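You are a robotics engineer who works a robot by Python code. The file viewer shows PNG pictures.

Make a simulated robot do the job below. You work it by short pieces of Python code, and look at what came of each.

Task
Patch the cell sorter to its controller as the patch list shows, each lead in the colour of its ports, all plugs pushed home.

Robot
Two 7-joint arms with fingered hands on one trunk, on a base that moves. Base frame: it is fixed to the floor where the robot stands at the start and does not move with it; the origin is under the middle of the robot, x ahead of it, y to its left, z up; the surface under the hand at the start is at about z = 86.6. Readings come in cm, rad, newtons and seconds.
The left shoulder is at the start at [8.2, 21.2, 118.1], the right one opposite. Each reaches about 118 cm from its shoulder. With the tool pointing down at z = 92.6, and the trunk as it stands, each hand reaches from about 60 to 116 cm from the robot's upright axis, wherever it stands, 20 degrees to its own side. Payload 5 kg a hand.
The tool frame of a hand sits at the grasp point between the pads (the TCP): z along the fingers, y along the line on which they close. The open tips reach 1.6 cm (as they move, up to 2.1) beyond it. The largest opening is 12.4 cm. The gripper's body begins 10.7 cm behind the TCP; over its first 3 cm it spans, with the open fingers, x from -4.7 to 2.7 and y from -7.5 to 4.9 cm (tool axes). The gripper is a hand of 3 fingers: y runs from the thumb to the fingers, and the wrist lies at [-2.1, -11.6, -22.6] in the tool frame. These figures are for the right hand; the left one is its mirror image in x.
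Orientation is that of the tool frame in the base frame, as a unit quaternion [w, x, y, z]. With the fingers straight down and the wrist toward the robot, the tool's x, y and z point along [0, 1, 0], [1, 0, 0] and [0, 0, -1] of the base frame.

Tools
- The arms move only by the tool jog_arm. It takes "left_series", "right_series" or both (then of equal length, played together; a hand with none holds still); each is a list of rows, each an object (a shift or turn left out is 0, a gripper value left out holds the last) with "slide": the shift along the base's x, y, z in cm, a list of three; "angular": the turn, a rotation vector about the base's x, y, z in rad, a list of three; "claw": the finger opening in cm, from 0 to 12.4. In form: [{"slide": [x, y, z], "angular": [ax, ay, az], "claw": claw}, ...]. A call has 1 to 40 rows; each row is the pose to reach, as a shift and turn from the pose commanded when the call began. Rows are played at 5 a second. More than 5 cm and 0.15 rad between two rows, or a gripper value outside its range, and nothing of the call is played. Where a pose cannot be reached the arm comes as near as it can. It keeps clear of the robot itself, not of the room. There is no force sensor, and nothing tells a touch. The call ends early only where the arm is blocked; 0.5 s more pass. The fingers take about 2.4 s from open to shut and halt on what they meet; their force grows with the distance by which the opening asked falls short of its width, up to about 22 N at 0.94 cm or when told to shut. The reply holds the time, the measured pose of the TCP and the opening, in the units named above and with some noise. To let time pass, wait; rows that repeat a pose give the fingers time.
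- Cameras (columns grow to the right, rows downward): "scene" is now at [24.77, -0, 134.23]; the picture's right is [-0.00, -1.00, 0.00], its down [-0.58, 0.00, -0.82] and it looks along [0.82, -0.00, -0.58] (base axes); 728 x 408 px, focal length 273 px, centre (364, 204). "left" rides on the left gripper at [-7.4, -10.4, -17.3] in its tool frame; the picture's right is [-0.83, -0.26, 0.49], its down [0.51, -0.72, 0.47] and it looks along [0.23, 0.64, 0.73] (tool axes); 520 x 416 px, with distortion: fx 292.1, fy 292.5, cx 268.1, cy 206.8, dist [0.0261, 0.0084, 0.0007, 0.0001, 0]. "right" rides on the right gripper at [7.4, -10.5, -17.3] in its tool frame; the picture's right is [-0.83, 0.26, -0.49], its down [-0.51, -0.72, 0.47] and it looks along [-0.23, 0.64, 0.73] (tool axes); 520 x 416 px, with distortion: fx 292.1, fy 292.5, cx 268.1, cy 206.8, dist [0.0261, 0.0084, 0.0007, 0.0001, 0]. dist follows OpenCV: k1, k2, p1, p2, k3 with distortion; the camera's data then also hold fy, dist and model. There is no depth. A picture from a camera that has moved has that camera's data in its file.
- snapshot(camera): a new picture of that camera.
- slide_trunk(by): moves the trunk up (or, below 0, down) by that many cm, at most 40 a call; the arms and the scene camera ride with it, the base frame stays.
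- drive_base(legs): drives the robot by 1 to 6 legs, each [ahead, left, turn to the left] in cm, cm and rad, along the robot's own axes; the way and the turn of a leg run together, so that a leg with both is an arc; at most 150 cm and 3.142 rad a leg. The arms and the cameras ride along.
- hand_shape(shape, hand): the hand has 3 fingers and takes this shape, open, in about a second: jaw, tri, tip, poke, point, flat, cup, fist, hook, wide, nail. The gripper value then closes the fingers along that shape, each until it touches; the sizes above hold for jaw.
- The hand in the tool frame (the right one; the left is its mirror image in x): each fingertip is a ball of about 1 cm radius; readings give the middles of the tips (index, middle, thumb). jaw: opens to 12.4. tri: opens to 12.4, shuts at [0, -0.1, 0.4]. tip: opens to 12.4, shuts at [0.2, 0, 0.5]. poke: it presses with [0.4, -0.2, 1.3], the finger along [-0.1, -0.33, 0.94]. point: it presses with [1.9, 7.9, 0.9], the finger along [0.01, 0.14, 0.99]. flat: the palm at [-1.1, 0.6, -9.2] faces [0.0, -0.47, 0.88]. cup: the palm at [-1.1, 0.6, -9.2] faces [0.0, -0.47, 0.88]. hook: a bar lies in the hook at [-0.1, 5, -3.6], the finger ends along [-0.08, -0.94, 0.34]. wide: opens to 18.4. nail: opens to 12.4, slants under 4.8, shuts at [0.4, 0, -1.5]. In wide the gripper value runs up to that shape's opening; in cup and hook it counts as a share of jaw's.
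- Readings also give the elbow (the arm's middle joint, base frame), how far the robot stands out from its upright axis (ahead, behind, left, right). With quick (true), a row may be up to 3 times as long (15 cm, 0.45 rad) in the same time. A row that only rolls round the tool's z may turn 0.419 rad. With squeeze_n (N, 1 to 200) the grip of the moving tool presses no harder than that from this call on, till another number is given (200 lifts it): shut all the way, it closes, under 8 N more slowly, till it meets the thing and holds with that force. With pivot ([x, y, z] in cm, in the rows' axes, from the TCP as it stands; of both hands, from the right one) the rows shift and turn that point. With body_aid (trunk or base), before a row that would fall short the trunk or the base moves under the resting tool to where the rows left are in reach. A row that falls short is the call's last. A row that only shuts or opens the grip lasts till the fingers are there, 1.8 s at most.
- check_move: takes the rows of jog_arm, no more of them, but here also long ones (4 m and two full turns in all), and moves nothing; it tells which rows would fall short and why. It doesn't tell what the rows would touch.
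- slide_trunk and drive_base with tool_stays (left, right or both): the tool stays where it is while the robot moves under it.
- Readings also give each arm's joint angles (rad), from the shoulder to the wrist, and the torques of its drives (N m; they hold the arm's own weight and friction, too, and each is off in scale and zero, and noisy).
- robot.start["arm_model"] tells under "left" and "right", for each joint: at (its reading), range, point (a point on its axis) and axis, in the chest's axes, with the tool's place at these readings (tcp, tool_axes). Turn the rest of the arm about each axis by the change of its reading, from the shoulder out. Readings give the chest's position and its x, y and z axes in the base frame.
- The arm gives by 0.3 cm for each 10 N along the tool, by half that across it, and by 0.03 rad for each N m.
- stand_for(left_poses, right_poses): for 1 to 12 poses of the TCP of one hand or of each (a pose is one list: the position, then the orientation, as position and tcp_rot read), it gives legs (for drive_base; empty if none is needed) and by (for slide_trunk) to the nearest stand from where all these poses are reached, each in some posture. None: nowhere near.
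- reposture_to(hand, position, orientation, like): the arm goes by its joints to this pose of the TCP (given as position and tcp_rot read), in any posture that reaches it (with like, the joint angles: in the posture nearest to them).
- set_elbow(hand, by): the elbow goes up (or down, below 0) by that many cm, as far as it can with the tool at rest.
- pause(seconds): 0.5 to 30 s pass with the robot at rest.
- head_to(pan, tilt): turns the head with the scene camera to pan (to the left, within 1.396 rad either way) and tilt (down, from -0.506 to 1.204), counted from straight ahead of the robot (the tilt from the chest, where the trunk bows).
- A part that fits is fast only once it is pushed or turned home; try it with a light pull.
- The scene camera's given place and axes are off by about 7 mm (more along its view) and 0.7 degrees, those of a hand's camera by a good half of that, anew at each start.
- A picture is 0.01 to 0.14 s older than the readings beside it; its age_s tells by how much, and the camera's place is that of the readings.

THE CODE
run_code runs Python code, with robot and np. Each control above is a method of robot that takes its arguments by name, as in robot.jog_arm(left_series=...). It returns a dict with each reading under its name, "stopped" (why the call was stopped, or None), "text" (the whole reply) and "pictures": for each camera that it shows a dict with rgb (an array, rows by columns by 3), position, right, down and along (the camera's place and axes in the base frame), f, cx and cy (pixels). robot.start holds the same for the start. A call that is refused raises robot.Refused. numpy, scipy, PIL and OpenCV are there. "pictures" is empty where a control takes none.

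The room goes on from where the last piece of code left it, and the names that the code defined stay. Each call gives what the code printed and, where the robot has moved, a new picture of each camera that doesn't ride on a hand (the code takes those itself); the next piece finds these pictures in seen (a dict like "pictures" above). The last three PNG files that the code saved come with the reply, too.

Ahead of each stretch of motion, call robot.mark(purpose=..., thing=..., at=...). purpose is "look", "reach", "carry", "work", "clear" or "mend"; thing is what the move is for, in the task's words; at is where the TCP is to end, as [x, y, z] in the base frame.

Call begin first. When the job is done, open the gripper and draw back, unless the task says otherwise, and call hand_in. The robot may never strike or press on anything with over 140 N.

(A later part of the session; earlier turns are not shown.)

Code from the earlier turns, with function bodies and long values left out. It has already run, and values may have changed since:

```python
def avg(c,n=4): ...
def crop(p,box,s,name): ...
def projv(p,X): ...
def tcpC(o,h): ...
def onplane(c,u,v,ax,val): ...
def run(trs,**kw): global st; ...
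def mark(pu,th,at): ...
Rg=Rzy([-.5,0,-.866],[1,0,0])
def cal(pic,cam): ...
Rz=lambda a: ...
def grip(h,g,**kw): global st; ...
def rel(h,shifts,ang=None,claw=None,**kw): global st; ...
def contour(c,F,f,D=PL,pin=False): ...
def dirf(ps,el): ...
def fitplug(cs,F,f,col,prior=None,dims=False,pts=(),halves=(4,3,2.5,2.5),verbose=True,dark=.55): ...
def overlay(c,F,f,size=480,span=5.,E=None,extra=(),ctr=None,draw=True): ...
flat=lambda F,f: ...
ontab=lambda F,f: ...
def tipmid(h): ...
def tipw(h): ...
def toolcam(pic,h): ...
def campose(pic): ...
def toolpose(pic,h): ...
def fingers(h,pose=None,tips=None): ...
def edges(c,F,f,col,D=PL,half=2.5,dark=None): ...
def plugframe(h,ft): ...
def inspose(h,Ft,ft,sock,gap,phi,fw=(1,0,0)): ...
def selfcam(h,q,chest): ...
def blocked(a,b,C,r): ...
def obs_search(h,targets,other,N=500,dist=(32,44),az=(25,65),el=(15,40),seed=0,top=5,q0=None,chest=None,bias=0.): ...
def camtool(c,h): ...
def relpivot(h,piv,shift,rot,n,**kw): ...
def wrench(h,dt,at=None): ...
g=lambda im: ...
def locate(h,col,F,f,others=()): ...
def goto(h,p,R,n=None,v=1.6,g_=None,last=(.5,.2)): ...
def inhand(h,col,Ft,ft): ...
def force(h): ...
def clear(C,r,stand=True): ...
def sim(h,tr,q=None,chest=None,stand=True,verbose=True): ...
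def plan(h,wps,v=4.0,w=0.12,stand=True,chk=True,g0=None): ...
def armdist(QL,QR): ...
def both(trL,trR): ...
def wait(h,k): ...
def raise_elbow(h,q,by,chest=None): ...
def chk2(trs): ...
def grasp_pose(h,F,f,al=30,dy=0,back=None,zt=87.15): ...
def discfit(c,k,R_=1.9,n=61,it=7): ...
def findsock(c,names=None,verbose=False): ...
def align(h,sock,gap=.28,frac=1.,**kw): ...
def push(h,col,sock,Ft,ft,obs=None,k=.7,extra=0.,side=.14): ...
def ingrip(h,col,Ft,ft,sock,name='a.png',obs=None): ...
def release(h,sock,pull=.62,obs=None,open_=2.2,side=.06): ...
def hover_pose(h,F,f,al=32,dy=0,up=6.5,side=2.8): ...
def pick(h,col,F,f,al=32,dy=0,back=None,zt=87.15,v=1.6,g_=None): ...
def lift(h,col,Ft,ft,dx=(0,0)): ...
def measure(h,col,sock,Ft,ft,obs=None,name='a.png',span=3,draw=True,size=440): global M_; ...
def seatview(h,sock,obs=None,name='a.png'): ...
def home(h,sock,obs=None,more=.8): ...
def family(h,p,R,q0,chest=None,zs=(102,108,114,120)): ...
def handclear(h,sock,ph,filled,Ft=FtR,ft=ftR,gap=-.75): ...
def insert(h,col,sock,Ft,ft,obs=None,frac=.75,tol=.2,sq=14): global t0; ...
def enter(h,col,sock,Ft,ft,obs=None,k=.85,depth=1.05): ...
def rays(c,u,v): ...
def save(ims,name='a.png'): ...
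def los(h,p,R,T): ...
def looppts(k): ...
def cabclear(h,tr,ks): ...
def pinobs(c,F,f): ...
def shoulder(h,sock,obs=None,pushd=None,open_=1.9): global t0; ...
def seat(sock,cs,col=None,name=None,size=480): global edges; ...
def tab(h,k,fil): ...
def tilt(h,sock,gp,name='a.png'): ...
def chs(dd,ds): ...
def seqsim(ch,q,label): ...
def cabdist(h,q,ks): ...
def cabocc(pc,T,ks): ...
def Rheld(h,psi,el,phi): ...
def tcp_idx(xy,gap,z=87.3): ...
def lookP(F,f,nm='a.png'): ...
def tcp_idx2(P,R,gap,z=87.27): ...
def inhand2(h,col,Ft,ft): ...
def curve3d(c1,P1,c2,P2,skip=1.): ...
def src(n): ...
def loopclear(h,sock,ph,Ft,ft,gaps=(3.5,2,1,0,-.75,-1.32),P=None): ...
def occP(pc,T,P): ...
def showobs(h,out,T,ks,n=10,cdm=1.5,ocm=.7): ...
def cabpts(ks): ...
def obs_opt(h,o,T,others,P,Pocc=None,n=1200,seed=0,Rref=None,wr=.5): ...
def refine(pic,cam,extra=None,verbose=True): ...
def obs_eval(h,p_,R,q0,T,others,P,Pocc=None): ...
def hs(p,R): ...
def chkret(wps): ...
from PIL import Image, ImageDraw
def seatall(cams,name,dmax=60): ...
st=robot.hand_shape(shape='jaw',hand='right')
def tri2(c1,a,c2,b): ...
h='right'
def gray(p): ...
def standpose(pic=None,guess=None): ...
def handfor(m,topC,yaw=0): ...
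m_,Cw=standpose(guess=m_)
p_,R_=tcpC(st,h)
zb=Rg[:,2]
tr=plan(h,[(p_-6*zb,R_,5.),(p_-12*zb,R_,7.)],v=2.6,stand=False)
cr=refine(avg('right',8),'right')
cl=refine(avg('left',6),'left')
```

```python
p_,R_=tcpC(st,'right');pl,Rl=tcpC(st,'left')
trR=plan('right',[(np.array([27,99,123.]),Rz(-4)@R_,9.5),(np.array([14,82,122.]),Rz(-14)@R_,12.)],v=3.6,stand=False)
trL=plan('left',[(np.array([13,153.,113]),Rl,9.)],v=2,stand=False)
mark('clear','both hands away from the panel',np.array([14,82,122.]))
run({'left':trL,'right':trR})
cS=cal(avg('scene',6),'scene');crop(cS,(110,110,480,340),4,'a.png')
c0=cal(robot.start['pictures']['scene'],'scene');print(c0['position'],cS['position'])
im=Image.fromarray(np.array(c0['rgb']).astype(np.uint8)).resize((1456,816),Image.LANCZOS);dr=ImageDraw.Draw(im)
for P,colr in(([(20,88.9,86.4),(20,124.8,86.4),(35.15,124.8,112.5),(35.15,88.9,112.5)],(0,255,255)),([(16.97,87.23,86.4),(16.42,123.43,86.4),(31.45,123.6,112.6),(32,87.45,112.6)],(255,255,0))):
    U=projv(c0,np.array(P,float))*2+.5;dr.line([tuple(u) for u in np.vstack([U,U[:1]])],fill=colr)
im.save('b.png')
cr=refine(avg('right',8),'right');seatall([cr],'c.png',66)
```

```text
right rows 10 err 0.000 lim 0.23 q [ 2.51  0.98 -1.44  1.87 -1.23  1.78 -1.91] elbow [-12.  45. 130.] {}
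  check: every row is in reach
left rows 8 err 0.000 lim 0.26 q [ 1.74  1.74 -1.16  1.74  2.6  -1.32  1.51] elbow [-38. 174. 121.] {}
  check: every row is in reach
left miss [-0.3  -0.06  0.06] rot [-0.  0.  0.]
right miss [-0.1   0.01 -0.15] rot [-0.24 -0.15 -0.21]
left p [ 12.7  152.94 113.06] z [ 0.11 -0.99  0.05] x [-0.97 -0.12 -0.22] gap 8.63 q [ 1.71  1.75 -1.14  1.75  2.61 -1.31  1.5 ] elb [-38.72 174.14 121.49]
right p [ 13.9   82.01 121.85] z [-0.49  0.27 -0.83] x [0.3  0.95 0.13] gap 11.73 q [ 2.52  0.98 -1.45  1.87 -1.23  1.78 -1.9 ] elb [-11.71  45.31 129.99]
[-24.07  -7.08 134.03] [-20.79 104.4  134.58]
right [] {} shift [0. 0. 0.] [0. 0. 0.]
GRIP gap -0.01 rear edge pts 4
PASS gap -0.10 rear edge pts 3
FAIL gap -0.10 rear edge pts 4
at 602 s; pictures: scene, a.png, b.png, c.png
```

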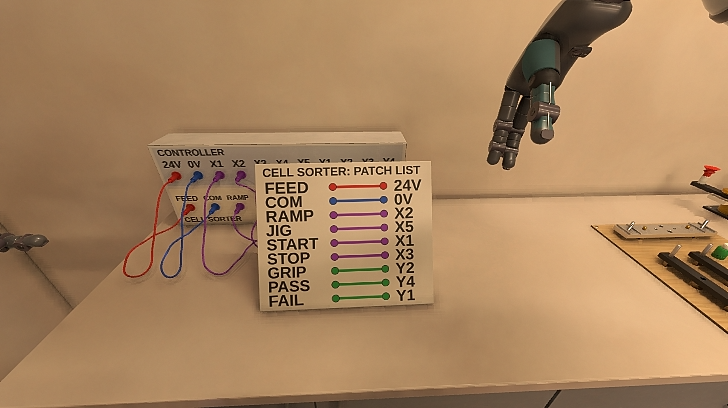

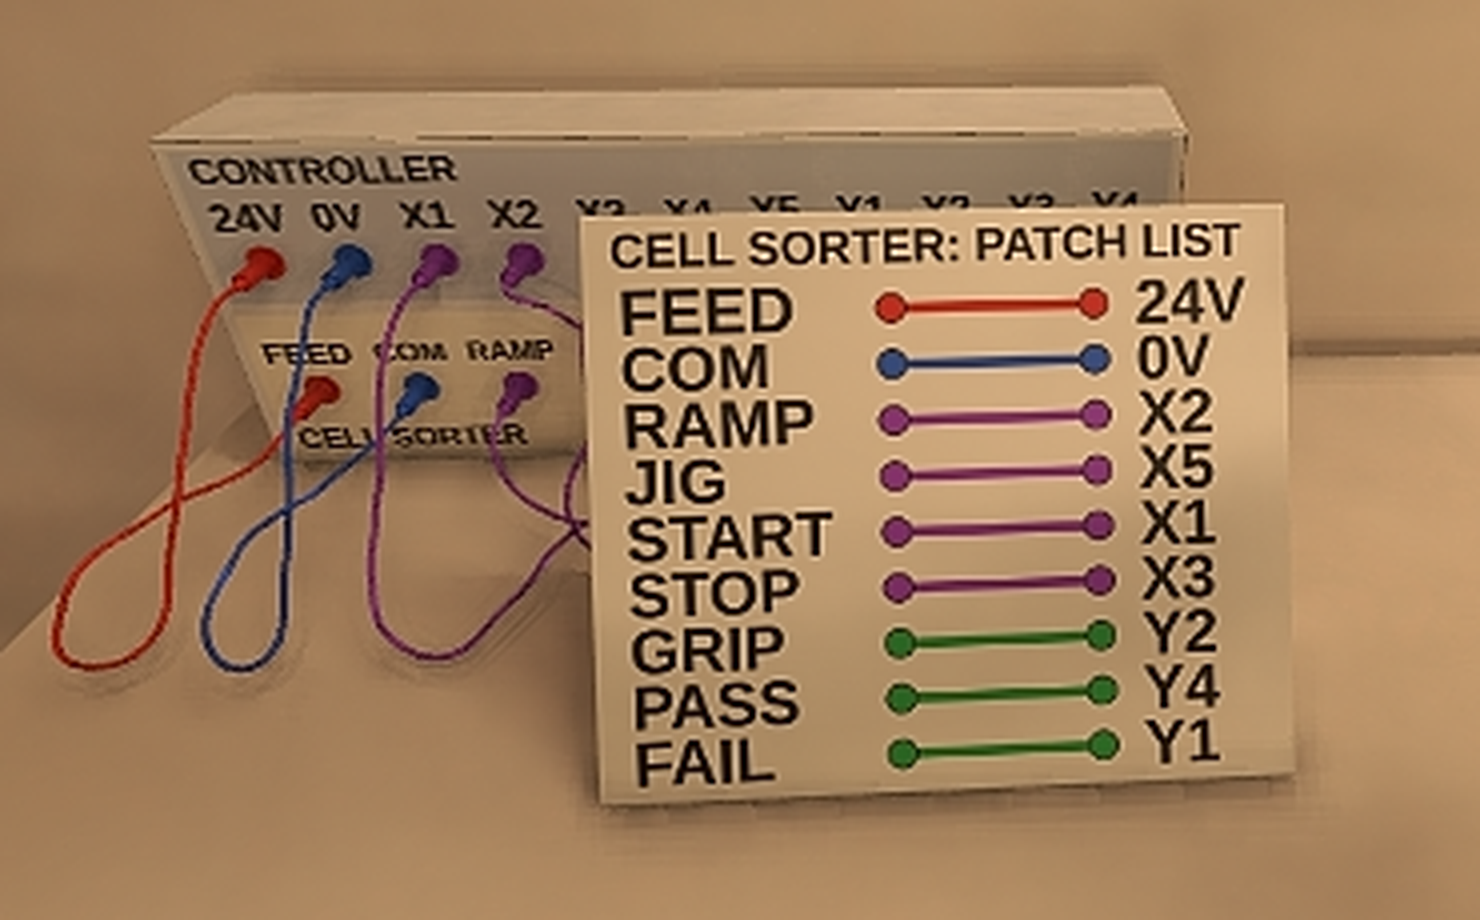

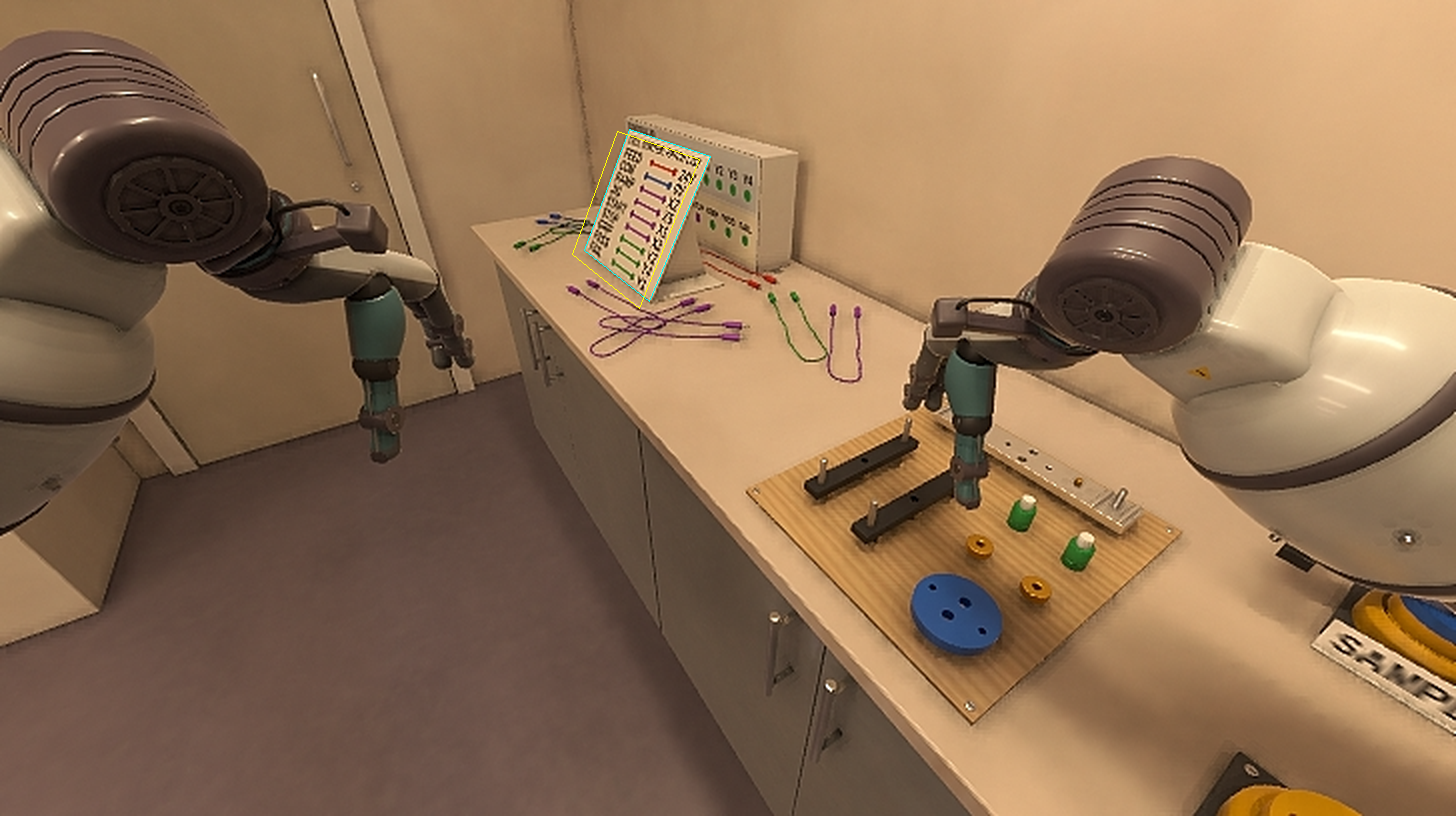

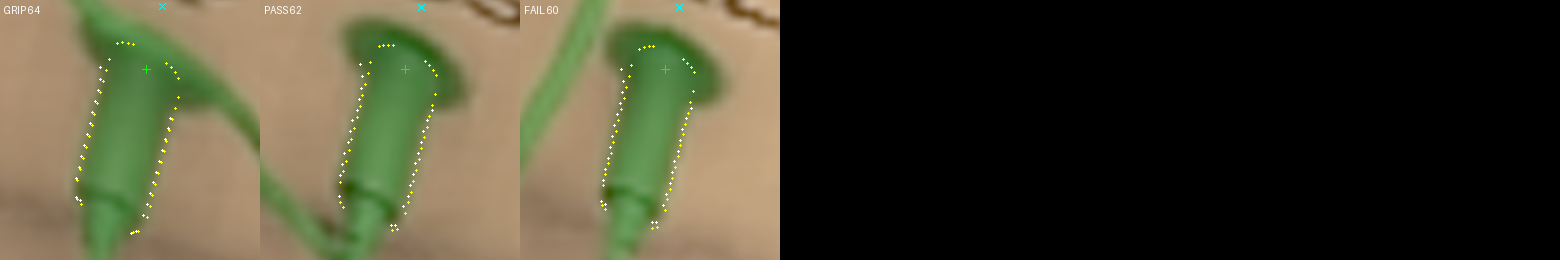

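```python
a=onplane(cS,110+601/4-.5,110+804/4-.5,2,86.5);b=onplane(cS,110+1295/4-.5,110+772/4-.5,2,86.5)
print(a,b,'shift',(a+b)/2-[20,106.85,86.5],'%.2f cm'%np.linalg.norm(((a+b)/2-[20,106.85,86.5])[:2]),'yaw %.1f'%np.degrees(np.arctan2(-(a-b)[0],(a-b)[1])))
cl=refine(avg('left',8),'left',verbose=False);crop(cl,(260,0,520,340),4,'a.png')
crop(cr,(0,0,520,250),2,'b.png')
```

```text
[ 16.43 123.76  86.5 ] [16.96 87.63 86.5 ] shift [-3.31 -1.16  0.  ] 3.50 cm yaw 0.8
at 602 s; pictures: a.png, b.png
```

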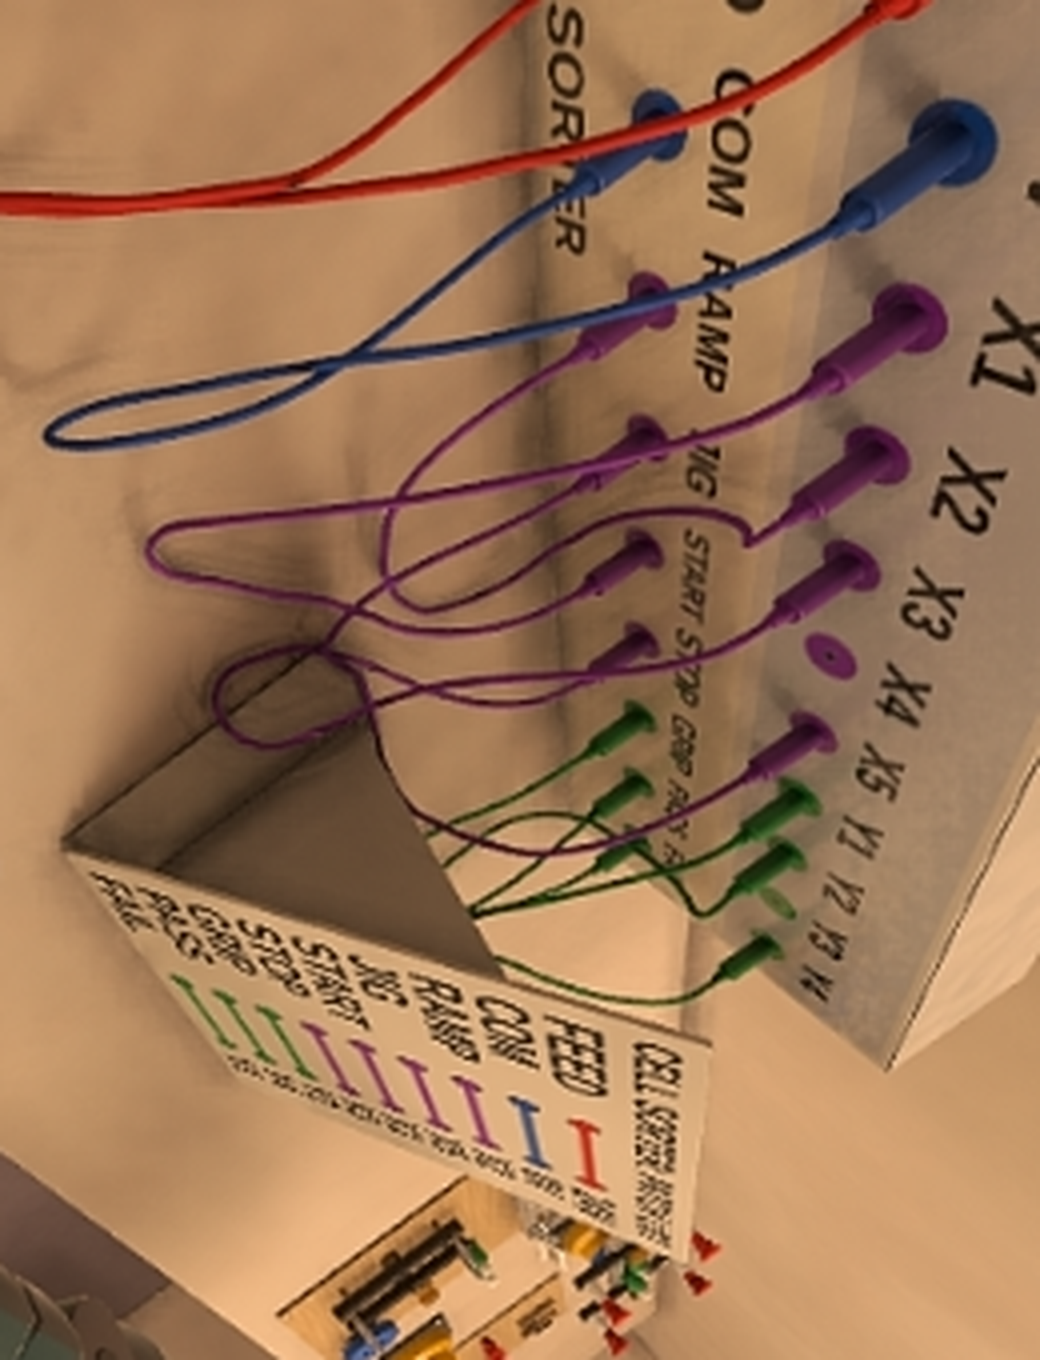

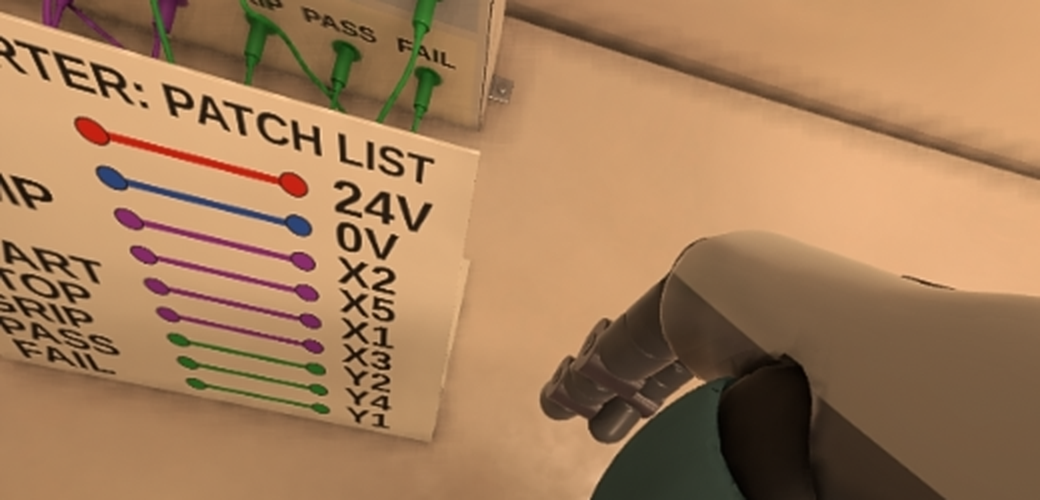

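Request:
hand_in()

```text
Handed in.
```

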